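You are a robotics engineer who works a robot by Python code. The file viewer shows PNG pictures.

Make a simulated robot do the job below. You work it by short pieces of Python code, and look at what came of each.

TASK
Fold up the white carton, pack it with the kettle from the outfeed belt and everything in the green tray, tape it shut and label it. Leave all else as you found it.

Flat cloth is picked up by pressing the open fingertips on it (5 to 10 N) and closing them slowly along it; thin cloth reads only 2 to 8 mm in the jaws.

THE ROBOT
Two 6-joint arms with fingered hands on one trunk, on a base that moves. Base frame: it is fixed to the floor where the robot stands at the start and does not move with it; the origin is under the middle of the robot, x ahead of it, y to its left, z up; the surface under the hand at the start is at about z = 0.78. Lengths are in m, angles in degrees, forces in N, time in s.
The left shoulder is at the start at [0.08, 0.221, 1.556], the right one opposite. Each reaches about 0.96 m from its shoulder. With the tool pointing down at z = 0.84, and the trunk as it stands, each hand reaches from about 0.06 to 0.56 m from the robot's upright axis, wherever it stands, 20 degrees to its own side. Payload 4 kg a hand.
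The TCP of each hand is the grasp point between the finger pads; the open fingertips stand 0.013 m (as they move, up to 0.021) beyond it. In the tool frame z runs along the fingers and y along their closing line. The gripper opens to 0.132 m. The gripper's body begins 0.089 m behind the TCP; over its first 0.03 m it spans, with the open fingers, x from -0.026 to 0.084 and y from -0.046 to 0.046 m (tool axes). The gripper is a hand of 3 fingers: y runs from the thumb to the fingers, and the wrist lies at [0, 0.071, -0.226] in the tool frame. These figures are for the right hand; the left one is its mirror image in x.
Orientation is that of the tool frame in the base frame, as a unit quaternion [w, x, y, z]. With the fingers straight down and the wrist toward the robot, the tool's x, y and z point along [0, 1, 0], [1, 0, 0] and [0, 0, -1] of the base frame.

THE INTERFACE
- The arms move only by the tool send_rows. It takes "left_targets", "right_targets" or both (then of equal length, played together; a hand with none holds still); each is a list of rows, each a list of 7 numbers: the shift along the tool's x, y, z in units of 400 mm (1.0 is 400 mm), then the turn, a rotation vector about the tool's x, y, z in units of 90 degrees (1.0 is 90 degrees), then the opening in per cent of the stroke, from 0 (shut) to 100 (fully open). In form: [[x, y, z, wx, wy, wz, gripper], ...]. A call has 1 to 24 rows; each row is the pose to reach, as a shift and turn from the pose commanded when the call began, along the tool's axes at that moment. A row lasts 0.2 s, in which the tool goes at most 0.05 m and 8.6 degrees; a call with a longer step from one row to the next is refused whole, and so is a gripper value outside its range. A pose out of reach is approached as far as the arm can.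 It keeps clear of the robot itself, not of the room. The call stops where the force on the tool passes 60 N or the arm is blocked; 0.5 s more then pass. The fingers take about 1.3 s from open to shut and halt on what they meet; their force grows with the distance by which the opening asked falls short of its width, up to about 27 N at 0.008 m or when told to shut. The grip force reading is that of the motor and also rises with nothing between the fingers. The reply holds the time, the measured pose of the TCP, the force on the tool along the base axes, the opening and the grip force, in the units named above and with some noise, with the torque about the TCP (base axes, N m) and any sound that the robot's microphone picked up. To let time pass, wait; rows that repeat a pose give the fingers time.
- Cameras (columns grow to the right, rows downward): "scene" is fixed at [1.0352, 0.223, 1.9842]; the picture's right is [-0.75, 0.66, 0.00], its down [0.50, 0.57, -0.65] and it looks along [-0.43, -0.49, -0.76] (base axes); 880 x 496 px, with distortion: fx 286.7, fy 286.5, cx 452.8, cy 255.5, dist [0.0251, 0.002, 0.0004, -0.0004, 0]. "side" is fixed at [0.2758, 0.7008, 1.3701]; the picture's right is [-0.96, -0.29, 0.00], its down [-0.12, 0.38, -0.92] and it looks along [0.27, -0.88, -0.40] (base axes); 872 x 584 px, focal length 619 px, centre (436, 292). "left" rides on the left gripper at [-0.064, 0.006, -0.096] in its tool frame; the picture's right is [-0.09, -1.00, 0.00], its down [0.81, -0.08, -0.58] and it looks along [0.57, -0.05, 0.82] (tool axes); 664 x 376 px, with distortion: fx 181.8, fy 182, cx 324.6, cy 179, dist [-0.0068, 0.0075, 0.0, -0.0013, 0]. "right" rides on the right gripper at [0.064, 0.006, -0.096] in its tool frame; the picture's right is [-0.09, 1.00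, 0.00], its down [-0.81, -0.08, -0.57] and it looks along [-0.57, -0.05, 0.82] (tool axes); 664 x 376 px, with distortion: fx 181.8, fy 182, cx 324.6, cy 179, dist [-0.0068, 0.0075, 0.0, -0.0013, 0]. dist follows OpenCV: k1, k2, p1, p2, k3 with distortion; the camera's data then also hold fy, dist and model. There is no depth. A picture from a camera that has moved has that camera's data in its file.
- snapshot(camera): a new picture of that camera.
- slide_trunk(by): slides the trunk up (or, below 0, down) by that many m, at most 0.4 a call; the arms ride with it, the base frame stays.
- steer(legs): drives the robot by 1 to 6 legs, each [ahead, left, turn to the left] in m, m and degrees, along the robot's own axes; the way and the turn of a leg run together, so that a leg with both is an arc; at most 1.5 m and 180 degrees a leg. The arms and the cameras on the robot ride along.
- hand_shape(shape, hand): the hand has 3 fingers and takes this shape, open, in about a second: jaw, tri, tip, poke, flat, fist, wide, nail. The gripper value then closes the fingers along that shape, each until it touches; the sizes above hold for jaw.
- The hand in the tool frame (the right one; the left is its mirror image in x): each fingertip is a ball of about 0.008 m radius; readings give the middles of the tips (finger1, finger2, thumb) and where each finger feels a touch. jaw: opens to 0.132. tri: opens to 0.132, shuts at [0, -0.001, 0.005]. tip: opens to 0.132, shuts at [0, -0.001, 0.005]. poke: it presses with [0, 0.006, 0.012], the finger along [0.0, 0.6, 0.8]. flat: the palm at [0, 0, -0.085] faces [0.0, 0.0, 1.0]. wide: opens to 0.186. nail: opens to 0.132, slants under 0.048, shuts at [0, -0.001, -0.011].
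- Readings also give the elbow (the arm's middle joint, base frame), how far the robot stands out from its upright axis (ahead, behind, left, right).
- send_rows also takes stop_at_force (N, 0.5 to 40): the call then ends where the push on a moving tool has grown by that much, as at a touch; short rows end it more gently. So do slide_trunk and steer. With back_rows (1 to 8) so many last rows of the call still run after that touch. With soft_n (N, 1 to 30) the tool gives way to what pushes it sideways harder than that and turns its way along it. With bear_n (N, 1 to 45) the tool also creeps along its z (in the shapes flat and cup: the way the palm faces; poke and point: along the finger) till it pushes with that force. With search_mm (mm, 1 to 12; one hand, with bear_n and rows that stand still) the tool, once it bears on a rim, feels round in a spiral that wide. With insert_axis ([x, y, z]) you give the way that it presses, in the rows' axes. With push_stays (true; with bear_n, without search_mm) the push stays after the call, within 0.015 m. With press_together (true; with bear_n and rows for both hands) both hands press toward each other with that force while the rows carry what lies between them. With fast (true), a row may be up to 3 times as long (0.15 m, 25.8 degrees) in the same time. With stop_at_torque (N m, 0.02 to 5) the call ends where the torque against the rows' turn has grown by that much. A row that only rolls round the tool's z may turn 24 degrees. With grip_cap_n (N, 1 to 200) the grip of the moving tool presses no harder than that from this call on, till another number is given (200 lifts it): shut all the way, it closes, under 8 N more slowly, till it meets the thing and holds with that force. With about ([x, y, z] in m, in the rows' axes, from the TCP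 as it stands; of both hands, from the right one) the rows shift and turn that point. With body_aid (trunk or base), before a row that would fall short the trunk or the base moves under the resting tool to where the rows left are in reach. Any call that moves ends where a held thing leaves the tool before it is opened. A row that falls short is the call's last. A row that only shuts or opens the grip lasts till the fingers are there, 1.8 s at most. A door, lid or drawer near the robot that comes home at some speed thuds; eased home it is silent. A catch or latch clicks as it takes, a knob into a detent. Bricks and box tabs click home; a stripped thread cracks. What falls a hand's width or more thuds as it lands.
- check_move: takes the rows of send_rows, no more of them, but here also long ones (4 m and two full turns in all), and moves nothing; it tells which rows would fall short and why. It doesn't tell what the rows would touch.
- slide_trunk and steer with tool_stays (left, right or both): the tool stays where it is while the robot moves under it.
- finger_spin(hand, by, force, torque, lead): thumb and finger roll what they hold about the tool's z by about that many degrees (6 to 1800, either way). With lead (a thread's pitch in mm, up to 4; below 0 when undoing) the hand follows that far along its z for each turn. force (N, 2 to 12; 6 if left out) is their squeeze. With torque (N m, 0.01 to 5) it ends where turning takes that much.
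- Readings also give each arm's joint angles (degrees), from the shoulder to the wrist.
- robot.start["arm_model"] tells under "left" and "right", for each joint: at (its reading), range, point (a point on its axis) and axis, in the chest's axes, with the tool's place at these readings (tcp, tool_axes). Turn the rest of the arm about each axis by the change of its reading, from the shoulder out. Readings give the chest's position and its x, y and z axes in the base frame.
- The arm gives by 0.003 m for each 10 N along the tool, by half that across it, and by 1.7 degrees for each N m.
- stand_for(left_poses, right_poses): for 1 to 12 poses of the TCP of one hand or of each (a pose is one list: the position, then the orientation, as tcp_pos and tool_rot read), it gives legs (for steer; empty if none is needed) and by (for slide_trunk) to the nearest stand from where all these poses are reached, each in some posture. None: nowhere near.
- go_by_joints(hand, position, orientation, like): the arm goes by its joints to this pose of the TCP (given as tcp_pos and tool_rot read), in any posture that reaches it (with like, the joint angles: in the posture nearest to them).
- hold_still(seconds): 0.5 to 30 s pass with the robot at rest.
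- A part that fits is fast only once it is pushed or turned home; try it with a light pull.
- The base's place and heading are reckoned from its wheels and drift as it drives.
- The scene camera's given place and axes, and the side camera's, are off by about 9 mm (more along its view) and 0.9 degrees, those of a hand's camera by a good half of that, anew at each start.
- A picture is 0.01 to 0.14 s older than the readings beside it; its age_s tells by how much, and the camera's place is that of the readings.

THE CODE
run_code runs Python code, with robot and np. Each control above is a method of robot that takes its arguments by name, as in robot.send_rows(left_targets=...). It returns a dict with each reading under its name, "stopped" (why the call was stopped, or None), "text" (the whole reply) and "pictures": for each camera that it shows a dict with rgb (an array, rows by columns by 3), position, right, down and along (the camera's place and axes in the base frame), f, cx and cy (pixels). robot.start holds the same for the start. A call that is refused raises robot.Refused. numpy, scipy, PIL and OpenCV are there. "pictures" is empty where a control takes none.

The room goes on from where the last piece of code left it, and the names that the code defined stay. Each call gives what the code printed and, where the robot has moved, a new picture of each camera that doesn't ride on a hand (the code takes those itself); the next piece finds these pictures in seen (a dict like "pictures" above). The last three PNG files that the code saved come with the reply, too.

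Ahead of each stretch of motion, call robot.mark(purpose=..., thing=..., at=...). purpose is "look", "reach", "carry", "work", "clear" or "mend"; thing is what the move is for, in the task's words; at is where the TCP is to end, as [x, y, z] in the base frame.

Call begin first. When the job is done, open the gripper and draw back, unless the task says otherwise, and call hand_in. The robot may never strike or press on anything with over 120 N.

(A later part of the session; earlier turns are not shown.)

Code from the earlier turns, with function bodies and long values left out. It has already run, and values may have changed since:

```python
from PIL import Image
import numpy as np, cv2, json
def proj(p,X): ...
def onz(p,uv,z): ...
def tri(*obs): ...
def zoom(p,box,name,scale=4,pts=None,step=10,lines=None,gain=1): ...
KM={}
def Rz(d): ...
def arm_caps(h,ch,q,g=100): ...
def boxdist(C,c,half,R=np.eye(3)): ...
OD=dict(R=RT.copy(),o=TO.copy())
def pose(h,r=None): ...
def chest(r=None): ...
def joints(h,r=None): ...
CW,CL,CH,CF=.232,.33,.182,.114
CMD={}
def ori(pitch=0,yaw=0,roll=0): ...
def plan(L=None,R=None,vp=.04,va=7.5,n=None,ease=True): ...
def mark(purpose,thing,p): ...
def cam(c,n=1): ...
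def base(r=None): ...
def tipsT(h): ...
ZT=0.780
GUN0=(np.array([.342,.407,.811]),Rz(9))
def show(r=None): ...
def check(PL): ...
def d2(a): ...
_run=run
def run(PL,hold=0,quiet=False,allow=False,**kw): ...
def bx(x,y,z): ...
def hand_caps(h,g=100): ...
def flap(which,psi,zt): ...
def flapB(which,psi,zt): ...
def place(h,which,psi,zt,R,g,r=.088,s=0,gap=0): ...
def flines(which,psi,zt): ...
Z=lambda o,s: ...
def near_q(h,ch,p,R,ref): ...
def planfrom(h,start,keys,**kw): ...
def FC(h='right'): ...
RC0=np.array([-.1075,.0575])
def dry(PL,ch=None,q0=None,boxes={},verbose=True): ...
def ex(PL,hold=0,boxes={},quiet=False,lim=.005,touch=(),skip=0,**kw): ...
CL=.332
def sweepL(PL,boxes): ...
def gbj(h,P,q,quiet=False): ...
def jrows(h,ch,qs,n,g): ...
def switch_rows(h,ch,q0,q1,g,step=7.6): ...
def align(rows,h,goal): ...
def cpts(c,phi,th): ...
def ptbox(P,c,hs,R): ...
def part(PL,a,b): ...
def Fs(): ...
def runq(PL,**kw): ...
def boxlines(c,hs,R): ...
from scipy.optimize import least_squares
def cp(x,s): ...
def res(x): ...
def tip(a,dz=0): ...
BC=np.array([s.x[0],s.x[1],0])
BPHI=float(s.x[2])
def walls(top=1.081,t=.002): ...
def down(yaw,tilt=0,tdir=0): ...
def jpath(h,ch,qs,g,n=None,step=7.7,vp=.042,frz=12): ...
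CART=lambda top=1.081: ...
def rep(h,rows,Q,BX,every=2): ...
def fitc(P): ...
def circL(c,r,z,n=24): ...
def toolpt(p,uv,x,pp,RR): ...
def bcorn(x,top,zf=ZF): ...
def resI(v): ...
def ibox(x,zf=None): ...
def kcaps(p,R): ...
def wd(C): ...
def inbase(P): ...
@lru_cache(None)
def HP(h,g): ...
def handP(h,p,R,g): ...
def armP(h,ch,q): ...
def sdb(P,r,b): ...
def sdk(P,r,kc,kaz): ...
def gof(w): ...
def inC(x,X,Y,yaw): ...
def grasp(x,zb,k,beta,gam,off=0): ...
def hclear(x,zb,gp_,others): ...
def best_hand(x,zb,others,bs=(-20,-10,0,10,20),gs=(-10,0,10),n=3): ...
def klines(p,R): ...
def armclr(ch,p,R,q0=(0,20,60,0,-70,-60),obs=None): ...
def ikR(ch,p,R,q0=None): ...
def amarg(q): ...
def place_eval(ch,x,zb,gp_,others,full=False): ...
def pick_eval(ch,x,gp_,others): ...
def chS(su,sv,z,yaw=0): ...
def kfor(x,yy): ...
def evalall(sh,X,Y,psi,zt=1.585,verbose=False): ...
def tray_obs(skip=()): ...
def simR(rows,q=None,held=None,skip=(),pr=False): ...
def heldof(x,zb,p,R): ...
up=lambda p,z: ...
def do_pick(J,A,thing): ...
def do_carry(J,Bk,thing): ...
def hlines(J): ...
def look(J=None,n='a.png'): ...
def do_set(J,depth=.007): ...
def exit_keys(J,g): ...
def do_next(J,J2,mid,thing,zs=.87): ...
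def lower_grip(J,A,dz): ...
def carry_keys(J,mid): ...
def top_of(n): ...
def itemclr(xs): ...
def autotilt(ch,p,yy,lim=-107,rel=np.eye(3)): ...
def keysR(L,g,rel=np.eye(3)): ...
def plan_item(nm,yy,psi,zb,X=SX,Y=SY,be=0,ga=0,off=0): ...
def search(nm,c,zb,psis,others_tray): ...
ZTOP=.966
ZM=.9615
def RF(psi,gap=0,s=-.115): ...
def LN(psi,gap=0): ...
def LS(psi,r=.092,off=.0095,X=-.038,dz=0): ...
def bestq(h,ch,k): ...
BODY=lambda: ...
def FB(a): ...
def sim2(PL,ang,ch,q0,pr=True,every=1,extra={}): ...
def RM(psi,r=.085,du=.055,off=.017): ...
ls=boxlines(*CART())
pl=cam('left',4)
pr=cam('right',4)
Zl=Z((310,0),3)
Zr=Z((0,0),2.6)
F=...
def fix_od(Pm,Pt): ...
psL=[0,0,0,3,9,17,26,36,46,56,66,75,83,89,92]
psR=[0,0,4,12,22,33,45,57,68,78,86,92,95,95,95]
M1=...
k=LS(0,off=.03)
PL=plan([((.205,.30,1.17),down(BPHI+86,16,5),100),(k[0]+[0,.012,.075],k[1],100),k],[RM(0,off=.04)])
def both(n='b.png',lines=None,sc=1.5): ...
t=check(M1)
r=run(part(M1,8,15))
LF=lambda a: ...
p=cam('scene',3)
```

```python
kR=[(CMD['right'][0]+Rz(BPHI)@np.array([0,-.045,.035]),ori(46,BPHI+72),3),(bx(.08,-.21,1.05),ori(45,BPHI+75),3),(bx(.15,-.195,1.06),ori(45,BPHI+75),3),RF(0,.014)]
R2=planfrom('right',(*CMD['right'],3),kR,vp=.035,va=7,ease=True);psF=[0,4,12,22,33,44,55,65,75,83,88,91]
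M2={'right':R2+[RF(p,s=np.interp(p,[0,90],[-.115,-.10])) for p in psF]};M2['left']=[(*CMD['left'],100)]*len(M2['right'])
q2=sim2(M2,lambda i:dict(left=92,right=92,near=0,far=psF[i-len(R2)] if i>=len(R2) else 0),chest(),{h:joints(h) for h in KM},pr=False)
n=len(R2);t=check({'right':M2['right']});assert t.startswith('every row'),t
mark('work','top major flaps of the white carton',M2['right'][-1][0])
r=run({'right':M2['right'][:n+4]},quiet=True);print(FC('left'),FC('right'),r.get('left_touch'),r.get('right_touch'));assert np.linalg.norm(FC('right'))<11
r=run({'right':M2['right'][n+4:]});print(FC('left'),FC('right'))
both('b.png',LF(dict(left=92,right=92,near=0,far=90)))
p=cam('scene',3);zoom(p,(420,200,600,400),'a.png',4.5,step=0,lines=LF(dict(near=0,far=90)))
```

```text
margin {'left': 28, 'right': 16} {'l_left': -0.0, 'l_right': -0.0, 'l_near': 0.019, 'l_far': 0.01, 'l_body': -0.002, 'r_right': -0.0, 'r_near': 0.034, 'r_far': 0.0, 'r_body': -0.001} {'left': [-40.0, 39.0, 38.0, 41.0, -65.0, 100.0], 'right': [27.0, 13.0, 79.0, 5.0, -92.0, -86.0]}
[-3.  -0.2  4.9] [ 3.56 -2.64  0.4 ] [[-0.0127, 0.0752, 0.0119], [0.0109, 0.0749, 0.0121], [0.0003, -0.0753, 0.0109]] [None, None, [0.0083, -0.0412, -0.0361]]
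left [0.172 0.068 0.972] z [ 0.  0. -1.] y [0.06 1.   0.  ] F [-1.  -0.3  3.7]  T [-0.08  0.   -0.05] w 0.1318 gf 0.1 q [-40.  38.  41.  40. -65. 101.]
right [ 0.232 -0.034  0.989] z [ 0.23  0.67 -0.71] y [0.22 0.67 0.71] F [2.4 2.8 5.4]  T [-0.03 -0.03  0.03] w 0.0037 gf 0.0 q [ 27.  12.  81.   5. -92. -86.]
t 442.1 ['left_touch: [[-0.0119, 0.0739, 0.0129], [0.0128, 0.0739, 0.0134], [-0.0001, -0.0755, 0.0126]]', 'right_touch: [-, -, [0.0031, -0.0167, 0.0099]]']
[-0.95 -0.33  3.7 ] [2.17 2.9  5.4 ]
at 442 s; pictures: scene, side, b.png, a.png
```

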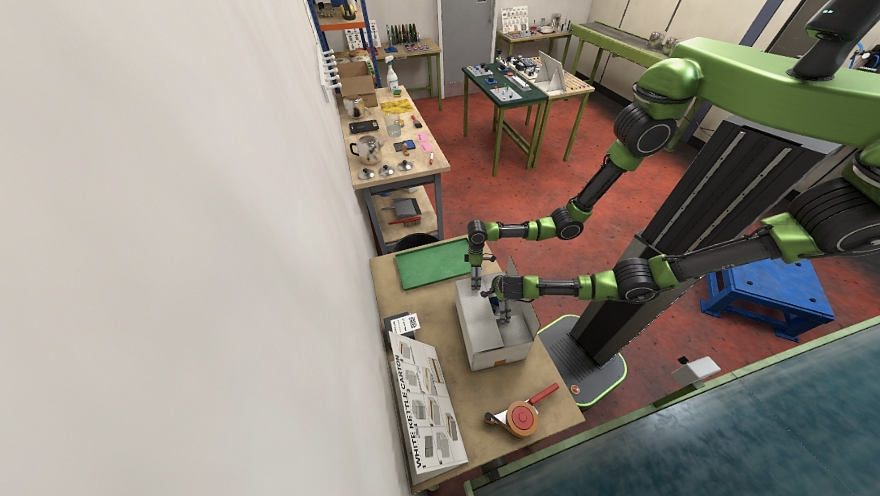

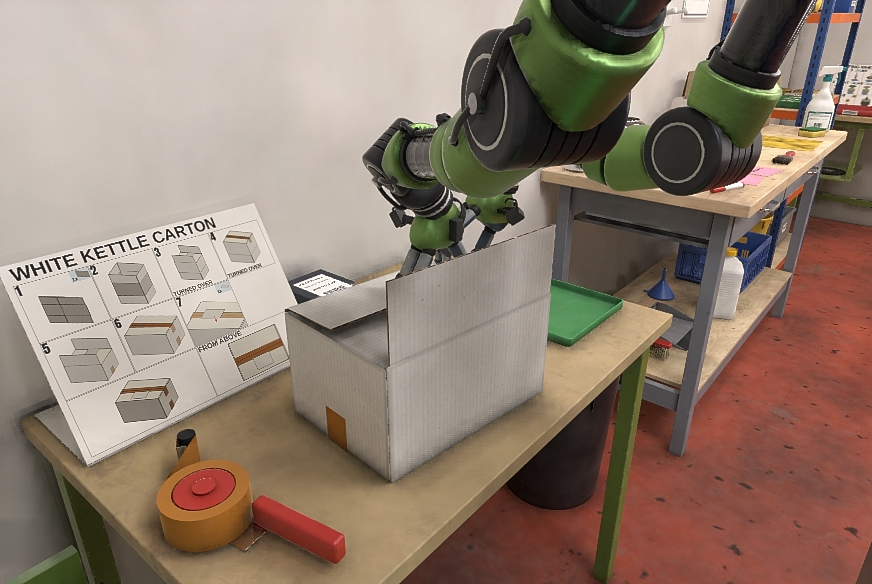

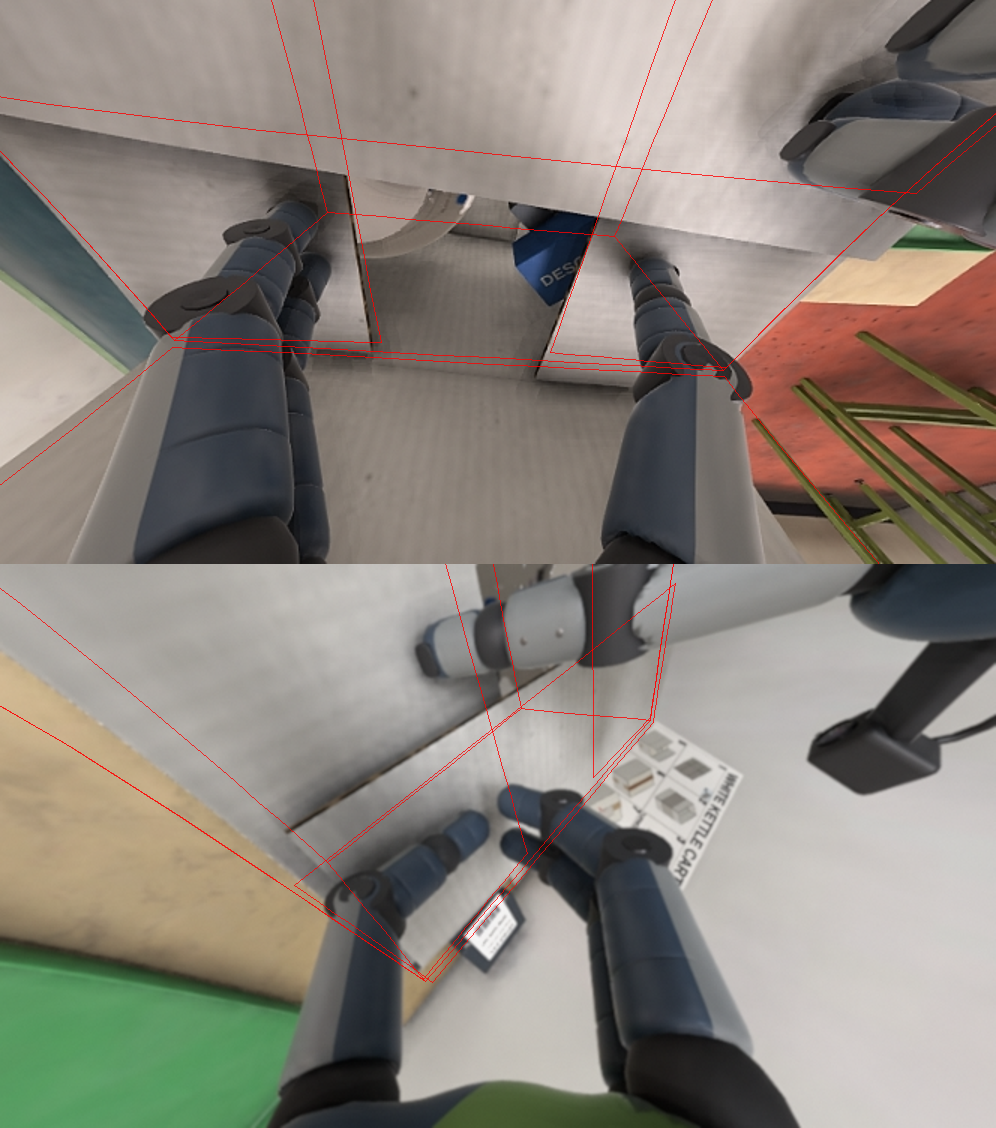

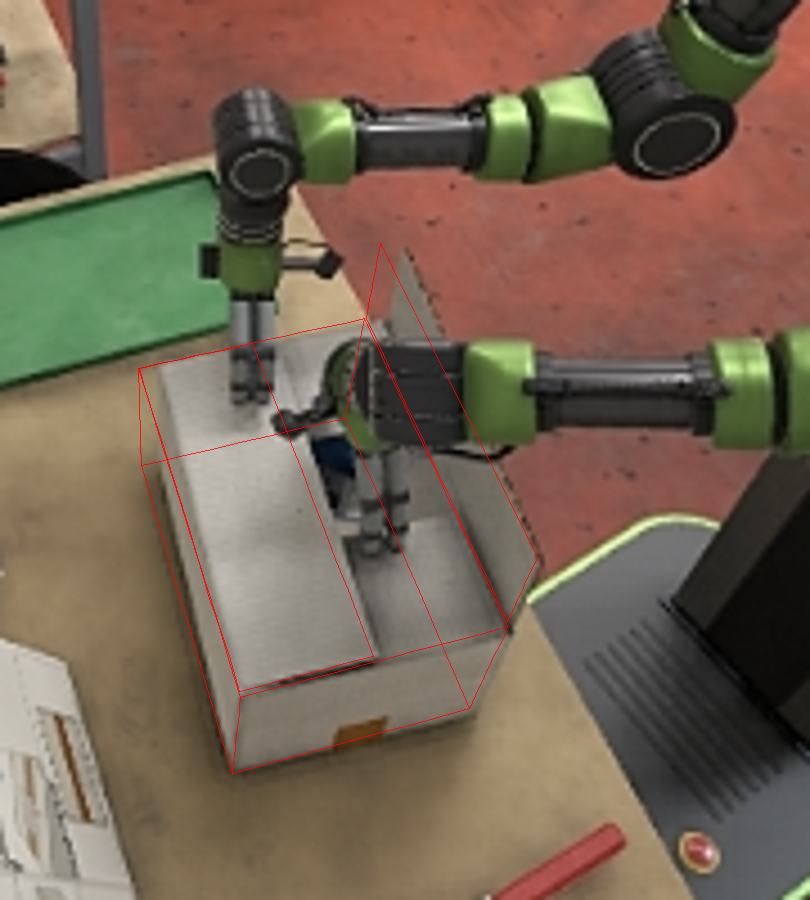

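```python
pd=cam('side',4);ps=cam('scene',4)
zoom(pd,(270,200,580,500),'a.png',3.3,step=20,gain=1.15)
def cfit(obs,x0=None):
    f=lambda x:np.concatenate([proj(p,(np.array([x[0],x[1],0])+Rz(x[2])@np.array([a[0],a[1],0])+[0,0,a[2]])[None])[0]-np.array(uv) for p,a,uv in obs])
    s=least_squares(f,x0 or [BC[0],BC[1],BPHI],x_scale=[.01,.01,1]);print(s.x.round(4),s.fun.round(1));return s.x
hx,hy=CW/2,CL/2;Za=Z((420,200),4.5)
x=cfit([(pd,(-hx,hy-.004,1.08),(386,280)),(pd,(-hx,-hy+.004,1.08),(555,225)),(pd,(-hx,hy,ZT),(391,481)),(pd,(-hx,-hy,ZT),(542,391)),(pd,(hx,hy,ZTOP),(285,310)),(ps,(hx,hy,ZT),Za(237,773)),(ps,(-hx,-hy+.004,1.08),Za(405,250)),(ps,(hx,-hy,ZTOP),Za(162,366))])
BC=np.array([x[0],x[1],0]);BPHI=float(x[2])
both('b.png',LF(dict(left=92,right=92,near=0,far=86)))
print(((tipsT('right')-BC)@Rz(BPHI)).round(4),((tipsT('left')-BC)@Rz(BPHI)).round(4))
```

```text
[ 0.198  0.071 -6.882] [ 0.4  2.1 -1.  -2.2 -0.7  3.4 -1.5 -0.2  1.8 -2.8 -0.7 -1.1  0.3 -0.6 -0.6 -1.8]
[[ 0.037 -0.088  0.993]
 [ 0.06  -0.091  0.992]
 [ 0.045 -0.105  0.979]] [[-0.018  0.07   0.967]
 [-0.042  0.066  0.965]
 [-0.021 -0.082  0.968]]
at 442 s; pictures: a.png, b.png
```

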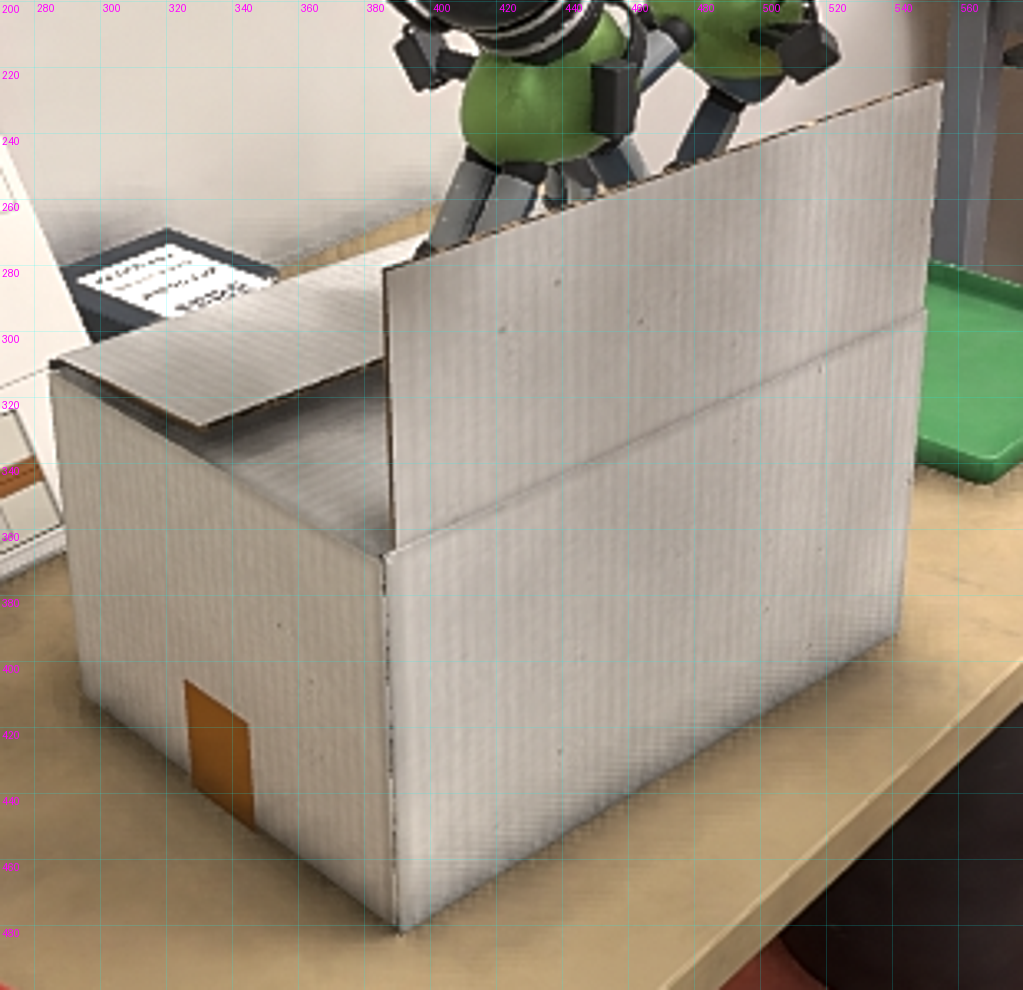

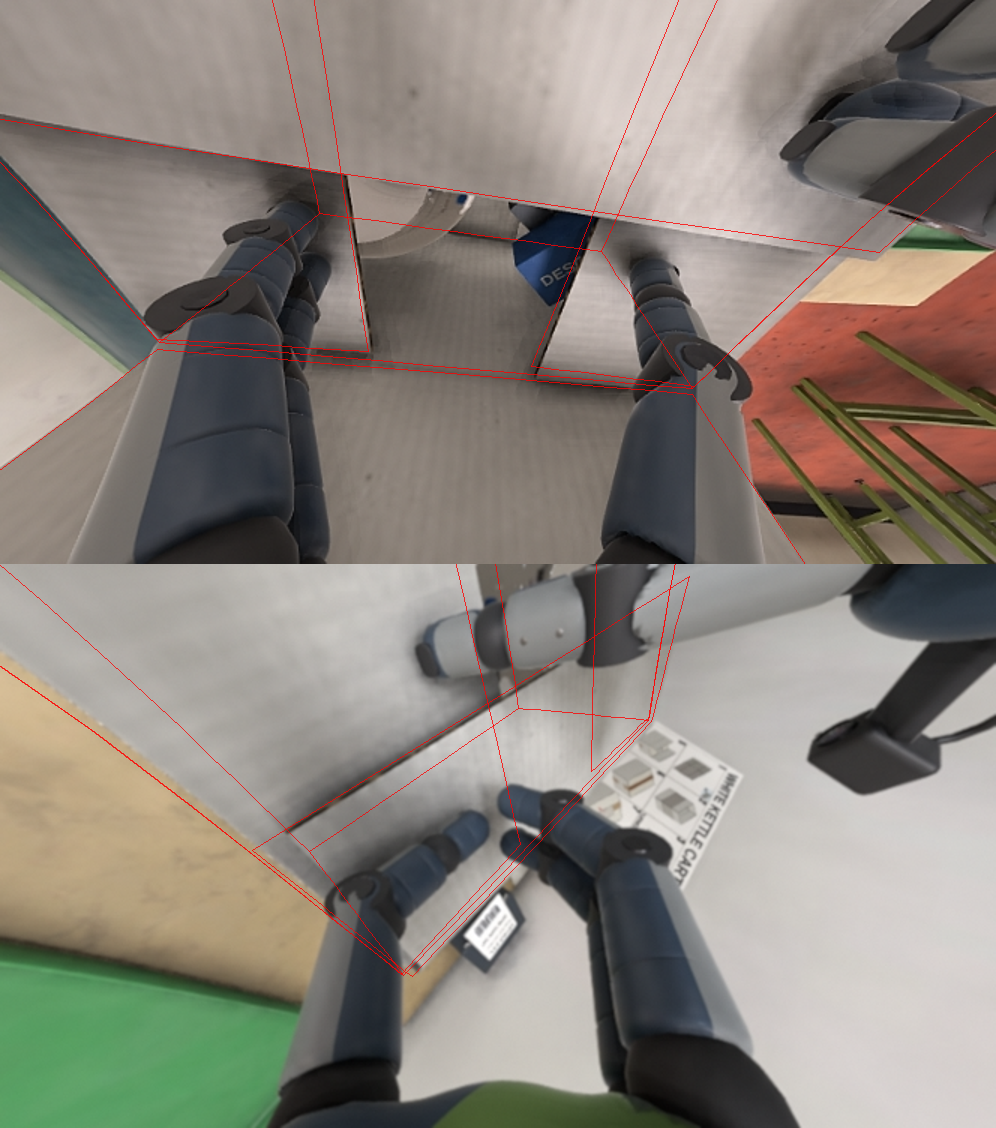

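```python
import linecache, inspect
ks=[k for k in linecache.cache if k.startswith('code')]
print(len(ks), sorted(ks,key=lambda s:int(s[4:]))[-5:])
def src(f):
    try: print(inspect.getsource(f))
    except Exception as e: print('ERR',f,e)
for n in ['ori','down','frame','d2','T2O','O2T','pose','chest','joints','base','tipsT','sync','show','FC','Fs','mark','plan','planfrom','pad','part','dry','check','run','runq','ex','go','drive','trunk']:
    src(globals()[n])
```

```text
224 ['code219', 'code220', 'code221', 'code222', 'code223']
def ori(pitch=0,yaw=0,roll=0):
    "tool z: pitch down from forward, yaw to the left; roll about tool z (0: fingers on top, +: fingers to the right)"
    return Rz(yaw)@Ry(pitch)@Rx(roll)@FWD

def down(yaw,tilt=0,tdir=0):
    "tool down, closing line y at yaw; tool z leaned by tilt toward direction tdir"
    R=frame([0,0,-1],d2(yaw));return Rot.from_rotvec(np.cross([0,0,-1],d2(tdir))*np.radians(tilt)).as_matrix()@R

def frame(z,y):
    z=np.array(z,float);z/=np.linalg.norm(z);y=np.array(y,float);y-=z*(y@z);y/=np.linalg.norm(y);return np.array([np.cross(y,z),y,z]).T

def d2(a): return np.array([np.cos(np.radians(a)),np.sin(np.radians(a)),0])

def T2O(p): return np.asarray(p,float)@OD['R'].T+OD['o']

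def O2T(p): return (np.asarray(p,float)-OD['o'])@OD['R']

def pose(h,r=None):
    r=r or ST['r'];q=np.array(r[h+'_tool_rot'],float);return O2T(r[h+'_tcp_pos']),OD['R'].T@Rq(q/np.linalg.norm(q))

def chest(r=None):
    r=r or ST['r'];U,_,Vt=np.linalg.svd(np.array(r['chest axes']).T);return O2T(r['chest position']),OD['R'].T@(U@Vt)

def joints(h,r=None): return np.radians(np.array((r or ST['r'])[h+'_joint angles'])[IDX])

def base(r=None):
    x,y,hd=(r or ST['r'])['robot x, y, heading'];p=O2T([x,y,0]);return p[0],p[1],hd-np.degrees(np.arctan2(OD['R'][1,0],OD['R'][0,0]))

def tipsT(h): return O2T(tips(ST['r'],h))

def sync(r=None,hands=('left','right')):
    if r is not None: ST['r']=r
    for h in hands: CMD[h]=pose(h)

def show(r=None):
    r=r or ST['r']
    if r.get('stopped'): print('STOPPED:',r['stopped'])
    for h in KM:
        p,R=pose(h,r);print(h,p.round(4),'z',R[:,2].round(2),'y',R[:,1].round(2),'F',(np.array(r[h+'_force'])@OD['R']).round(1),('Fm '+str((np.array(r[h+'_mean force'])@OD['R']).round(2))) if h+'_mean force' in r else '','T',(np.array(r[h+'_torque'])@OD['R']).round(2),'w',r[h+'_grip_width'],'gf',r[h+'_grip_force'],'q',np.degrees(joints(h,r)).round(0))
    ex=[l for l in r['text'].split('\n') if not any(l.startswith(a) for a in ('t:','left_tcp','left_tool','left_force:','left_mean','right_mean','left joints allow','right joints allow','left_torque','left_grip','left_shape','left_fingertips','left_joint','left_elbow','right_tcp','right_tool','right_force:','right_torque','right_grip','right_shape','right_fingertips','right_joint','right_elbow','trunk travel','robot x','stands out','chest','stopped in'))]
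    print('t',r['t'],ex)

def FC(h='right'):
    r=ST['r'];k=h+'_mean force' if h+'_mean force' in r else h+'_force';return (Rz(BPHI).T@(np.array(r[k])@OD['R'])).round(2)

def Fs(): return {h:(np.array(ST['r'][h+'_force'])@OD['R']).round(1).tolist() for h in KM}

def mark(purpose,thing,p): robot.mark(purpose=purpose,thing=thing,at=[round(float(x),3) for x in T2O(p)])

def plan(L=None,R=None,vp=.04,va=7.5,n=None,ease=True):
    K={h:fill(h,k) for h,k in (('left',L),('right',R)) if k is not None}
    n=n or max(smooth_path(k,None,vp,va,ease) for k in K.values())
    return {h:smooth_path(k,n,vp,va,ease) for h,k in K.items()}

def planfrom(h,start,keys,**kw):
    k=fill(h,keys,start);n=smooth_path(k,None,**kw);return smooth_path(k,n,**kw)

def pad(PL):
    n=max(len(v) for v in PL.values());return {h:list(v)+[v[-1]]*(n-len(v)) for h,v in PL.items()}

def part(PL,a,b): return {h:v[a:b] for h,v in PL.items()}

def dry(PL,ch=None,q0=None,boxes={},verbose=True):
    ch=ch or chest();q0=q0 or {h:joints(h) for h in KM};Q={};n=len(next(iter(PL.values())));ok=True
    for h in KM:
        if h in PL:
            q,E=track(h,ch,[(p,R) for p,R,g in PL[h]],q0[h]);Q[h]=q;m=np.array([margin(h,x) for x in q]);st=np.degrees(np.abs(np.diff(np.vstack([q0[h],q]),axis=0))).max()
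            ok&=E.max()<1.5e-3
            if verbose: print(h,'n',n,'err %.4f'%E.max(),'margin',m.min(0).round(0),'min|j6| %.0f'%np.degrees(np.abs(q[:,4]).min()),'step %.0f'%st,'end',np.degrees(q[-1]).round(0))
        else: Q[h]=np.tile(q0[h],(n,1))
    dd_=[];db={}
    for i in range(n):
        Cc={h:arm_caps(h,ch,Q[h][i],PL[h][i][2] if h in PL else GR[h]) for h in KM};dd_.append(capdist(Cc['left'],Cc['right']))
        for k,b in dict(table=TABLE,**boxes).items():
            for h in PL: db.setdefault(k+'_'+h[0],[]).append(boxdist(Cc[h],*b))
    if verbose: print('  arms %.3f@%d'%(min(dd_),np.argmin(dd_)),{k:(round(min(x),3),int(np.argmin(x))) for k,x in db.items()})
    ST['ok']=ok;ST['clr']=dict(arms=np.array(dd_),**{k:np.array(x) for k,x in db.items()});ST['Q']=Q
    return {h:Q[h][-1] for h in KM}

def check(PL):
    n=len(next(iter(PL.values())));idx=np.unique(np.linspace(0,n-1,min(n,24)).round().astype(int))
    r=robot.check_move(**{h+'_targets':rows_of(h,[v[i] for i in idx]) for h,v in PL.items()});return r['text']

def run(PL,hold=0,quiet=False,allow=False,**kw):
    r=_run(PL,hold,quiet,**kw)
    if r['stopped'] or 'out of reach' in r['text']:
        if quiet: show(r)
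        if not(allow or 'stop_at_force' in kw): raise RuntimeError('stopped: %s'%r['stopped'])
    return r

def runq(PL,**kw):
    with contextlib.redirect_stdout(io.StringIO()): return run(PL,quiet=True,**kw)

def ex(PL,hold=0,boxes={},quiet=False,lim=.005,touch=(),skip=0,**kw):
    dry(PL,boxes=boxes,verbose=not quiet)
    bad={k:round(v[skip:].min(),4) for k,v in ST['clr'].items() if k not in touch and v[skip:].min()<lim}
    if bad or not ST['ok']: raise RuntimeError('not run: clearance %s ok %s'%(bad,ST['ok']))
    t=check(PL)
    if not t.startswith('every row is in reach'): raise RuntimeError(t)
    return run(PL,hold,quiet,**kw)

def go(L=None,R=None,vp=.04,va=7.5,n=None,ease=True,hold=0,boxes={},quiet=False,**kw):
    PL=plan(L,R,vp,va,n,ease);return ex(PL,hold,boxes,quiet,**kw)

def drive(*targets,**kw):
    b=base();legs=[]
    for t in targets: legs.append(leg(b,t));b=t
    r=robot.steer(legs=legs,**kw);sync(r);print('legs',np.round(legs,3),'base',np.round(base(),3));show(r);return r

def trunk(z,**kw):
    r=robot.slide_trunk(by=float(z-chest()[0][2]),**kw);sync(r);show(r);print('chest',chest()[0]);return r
at 442 s; pictures: none, as the robot has not moved
```

```python
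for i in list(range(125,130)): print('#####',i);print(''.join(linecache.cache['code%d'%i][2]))
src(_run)
p=cam('scene',3);zoom(p,(0,0,880,496),'a.png',1.6,step=0)
both('b.png',LF(dict(left=92,right=92,near=0,far=86)))
zoom(cam('side',2),(0,0,872,584),'c.png',1.4,step=0)
show()
```

```text
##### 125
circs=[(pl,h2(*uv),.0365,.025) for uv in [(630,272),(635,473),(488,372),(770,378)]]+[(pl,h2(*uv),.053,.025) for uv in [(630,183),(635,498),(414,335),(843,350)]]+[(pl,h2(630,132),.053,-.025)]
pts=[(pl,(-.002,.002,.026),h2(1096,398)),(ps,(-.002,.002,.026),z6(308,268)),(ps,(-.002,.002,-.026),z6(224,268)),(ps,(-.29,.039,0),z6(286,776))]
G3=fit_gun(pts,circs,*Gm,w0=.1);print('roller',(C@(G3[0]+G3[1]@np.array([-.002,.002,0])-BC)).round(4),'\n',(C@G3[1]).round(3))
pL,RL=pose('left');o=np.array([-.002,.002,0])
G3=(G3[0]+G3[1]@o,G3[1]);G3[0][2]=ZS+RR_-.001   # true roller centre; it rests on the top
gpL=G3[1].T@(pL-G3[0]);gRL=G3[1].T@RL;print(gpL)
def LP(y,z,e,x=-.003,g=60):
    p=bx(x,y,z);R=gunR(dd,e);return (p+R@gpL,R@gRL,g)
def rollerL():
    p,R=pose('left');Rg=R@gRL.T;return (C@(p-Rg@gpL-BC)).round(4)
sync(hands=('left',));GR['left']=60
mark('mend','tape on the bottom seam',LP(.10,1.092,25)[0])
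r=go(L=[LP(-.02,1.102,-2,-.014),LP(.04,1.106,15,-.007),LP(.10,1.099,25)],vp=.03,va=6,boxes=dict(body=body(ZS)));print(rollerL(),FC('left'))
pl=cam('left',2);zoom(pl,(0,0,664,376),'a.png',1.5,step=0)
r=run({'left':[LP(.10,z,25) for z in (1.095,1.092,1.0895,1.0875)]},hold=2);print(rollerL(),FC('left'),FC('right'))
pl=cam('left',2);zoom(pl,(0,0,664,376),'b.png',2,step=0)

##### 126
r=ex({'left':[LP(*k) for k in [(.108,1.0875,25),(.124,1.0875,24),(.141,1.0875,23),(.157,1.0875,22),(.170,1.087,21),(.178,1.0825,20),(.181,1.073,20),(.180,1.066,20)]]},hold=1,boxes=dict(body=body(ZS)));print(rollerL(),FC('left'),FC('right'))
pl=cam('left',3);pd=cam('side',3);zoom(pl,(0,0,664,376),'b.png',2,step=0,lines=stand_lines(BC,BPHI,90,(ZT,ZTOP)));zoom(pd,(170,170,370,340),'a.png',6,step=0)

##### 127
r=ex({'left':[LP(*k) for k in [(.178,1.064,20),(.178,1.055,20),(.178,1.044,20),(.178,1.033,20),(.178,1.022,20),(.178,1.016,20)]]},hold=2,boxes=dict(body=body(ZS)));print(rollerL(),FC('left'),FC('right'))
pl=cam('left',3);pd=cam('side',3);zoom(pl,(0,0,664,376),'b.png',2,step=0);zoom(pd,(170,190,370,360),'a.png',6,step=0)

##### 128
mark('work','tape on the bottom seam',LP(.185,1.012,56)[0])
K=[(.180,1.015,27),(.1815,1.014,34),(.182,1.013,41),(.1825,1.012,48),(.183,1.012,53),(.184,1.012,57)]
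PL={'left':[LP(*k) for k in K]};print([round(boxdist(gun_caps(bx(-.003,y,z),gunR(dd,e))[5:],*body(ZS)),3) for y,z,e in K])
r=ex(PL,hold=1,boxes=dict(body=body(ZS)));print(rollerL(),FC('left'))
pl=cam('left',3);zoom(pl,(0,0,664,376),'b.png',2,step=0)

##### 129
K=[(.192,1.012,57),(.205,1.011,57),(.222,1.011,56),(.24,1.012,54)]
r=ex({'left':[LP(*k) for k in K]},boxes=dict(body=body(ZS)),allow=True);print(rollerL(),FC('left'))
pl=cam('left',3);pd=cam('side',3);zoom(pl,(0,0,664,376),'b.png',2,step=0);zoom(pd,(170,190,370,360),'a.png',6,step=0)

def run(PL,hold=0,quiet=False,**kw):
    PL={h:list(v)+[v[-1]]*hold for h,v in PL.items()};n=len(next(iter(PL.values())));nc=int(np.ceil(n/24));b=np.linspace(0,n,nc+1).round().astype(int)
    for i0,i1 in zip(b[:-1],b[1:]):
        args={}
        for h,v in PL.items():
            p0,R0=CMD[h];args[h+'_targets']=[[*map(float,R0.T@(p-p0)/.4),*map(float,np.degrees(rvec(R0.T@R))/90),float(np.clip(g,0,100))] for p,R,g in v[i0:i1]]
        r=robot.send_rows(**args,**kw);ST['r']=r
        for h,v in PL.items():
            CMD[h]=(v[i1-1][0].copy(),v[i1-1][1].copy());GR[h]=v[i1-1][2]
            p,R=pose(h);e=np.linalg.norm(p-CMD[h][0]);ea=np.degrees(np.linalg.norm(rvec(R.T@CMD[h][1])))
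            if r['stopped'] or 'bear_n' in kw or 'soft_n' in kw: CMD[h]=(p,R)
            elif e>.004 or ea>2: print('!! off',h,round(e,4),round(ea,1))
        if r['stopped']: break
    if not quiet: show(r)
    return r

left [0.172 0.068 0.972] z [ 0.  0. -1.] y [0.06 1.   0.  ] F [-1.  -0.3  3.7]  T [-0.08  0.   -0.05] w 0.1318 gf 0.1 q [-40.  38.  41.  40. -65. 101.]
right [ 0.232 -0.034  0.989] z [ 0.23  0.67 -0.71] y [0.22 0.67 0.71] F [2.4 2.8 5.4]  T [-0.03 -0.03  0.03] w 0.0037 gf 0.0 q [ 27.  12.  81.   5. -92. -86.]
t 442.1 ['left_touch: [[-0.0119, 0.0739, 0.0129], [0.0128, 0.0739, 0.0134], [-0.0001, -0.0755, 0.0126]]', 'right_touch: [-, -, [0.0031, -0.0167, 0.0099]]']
at 442 s; pictures: a.png, b.png, c.png
```

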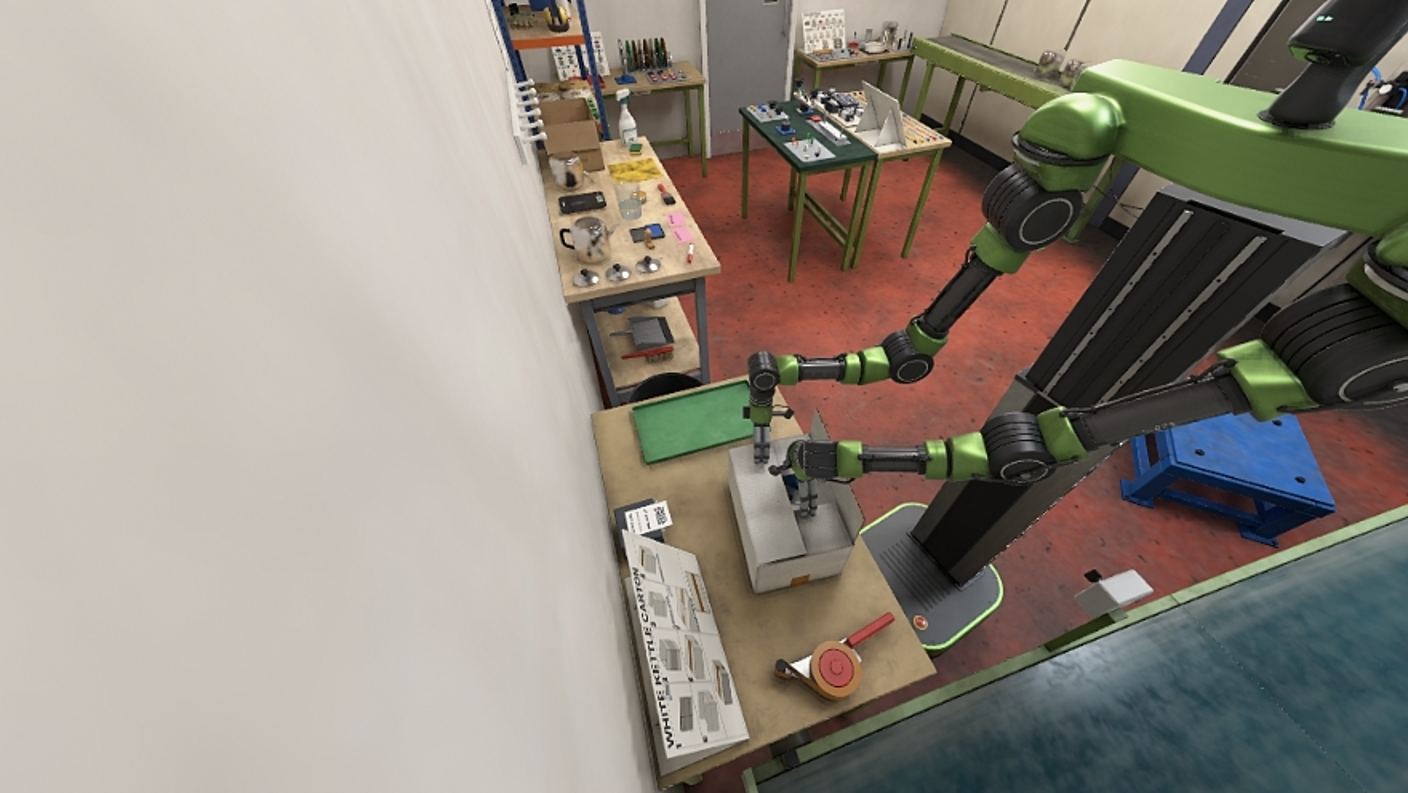

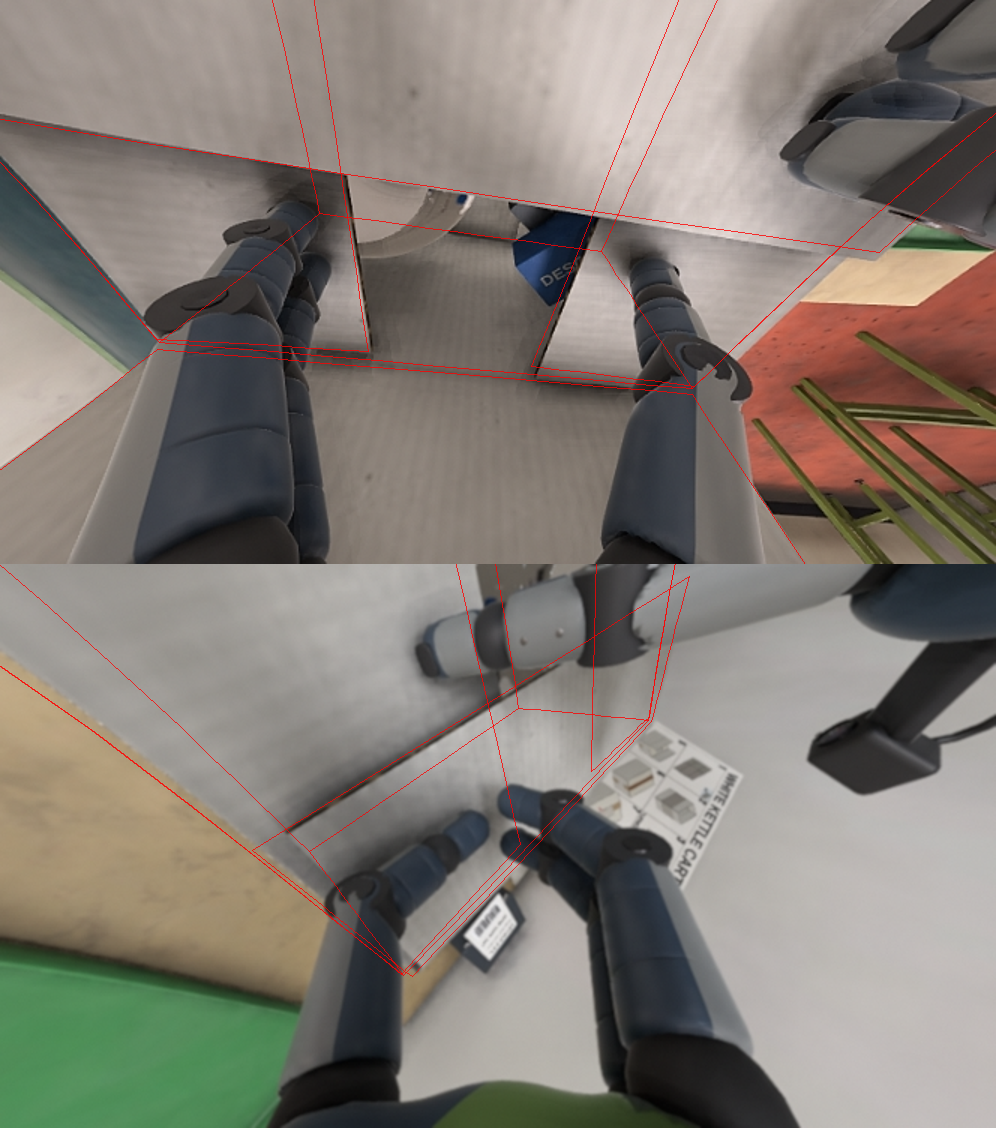

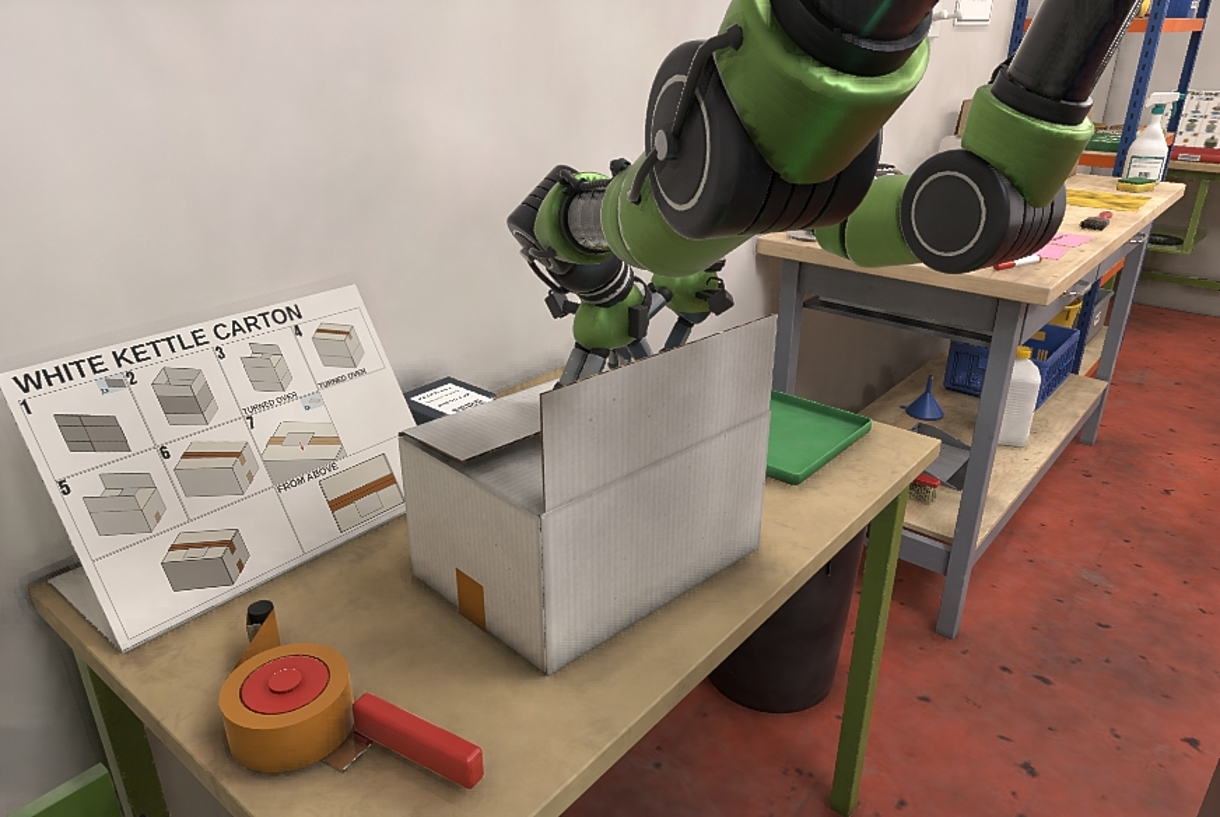

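```python
C=Rz(BPHI).T;dd=d2(BPHI+90)
for a,b,r_ in hand_caps('right',3): print(np.round(a,3),np.round(b,3),r_)
pR,RR=CMD['right'];print(C@(pR-BC),C@RR)
ch=chest()
for ps_ in range(0,91,10):
    B=flapB('near',ps_,ZTOP);print(ps_,round(boxdist(arm_caps('right',ch,joints('right'),3),*B),3),end='; ')
print()
def LV(psi,gap=0,g=100,yw=90,s=0,r=.09):
    return place('left','near',psi,ZTOP,down(BPHI+yw),g,r=r,s=s,gap=gap)[0]
for ps_ in (0,20,45,70,90):
    for yw in (85.4,90,94.6):
        k=LV(ps_,yw=yw);R=k[1];T=[k[0]+R@np.array(t) for t in([.012,.074,.005],[-.012,.074,.005],[0,-.075,.004])]
        H,d,n,ax,hl=flap('near',ps_,ZTOP)
        print(ps_,yw,(C@(k[0]-BC)).round(3),[(round((t-H)@n,4),round((t-H)@d,3)) for t in T],np.degrees(near_q('left',ch,k[0],k[1],[-40,38,41,40,-65,101])).round(0))
```

```text
[ 0.     0.    -0.128] [ 0.     0.    -0.128] 0.046
[ 0.     0.    -0.141] [ 0.     0.071 -0.226] 0.036
[ 0.066  0.006 -0.102] [ 0.072  0.006 -0.118] 0.018
[-0.045  0.    -0.12 ] [-0.045  0.015 -0.1  ] 0.012
[ 0.012  0.03  -0.092] [ 0.012  0.036 -0.039] 0.011
[ 0.012  0.036 -0.039] [0.012 0.01  0.005] 0.0085
[-0.012  0.03  -0.092] [-0.012  0.036 -0.039] 0.011
[-0.012  0.036 -0.039] [-0.012  0.01   0.005] 0.0085
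[ 0.    -0.03  -0.092] [ 0.    -0.045 -0.039] 0.011
[ 0.    -0.045 -0.039] [ 0.    -0.01   0.005] 0.0085
[0.012 0.01  0.01 ] [0.012 0.01  0.01 ] 0.0055
[-0.012  0.01   0.01 ] [-0.012  0.01   0.01 ] 0.0055
[ 0.    -0.013  0.01 ] [ 0.    -0.013  0.01 ] 0.0055
[ 0.045 -0.1    0.988] [[-0.979  0.144  0.144]
 [ 0.203  0.692  0.692]
 [ 0.     0.707 -0.707]]
0 0.051; 10 0.032; 20 0.013; 30 0.001; 40 -0.003; 50 0.01; 60 0.029; 70 0.026; 80 0.023; 90 0.027; 
0 85.4 [-0.144 -0.     1.056] [(np.float64(0.034), np.float64(0.085)), (np.float64(0.01), np.float64(0.085)), (np.float64(0.034), np.float64(0.086))] [-44.  17.  87.  37. -88. 114.]
0 90 [-0.138  0.     1.056] [(np.float64(0.034), np.float64(0.085)), (np.float64(0.01), np.float64(0.085)), (np.float64(0.022), np.float64(0.086))] [-44.  17.  87.  36. -86. 118.]
0 94.6 [-0.132  0.     1.056] [(np.float64(0.0343), np.float64(0.085)), (np.float64(0.0104), np.float64(0.085)), (np.float64(0.0104), np.float64(0.086))] [-44.  17.  87.  34. -83. 122.]
20 85.4 [-0.112  0.     1.06 ] [(np.float64(0.0325), np.float64(0.083)), (np.float64(0.01), np.float64(0.091)), (np.float64(0.0328), np.float64(0.084))] [-42.  22.  81.  38. -88. 112.]
20 90 [-0.107 -0.     1.058] [(np.float64(0.0326), np.float64(0.081)), (np.float64(0.01), np.float64(0.089)), (np.float64(0.0216), np.float64(0.086))] [-42.  22.  81.  36. -85. 116.]
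20 94.6 [-0.102  0.     1.057] [(np.float64(0.0324), np.float64(0.079)), (np.float64(0.01), np.float64(0.087)), (np.float64(0.0103), np.float64(0.088))] [-43.  22.  80.  35. -82. 119.]
45 85.4 [-0.071  0.     1.048] [(np.float64(0.0269), np.float64(0.082)), (np.float64(0.01), np.float64(0.099)), (np.float64(0.0276), np.float64(0.083))] [-41.  28.  69.  38. -85. 108.]
45 90 [-0.068  0.     1.045] [(np.float64(0.027), np.float64(0.078)), (np.float64(0.01), np.float64(0.095)), (np.float64(0.0192), np.float64(0.087))] [-41.  28.  69.  37. -82. 111.]
45 94.6 [-0.065  0.     1.042] [(np.float64(0.0269), np.float64(0.074)), (np.float64(0.01), np.float64(0.091)), (np.float64(0.0107), np.float64(0.091))] [-41.  27.  69.  36. -79. 115.]
70 85.4 [-0.039  0.     1.016] [(np.float64(0.0182), np.float64(0.083)), (np.float64(0.01), np.float64(0.105)), (np.float64(0.0191), np.float64(0.083))] [-40.  35.  53.  39. -78. 101.]
70 90 [-0.038  0.     1.014] [(np.float64(0.0182), np.float64(0.077)), (np.float64(0.01), np.float64(0.1)), (np.float64(0.015), np.float64(0.089))] [-40.  34.  54.  39. -75. 105.]
70 94.6 [-0.037  0.     1.013] [(np.float64(0.0182), np.float64(0.071)), (np.float64(0.01), np.float64(0.094)), (np.float64(0.0109), np.float64(0.094))] [-40.  33.  55.  38. -72. 109.]
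90 85.4 [-0.026  0.     0.981] [(np.float64(0.01), np.float64(0.084)), (np.float64(0.01), np.float64(0.108)), (np.float64(0.011), np.float64(0.084))] [-39.  40.  36.  41. -70.  93.]
90 90 [-0.026  0.     0.981] [(np.float64(0.01), np.float64(0.078)), (np.float64(0.01), np.float64(0.102)), (np.float64(0.011), np.float64(0.09))] [-39.  39.  40.  41. -68.  98.]
90 94.6 [-0.026  0.     0.981] [(np.float64(0.01), np.float64(0.072)), (np.float64(0.01), np.float64(0.096)), (np.float64(0.011), np.float64(0.096))] [-40.  37.  42.  40. -66. 103.]
at 442 s; pictures: none, as the robot has not moved
```

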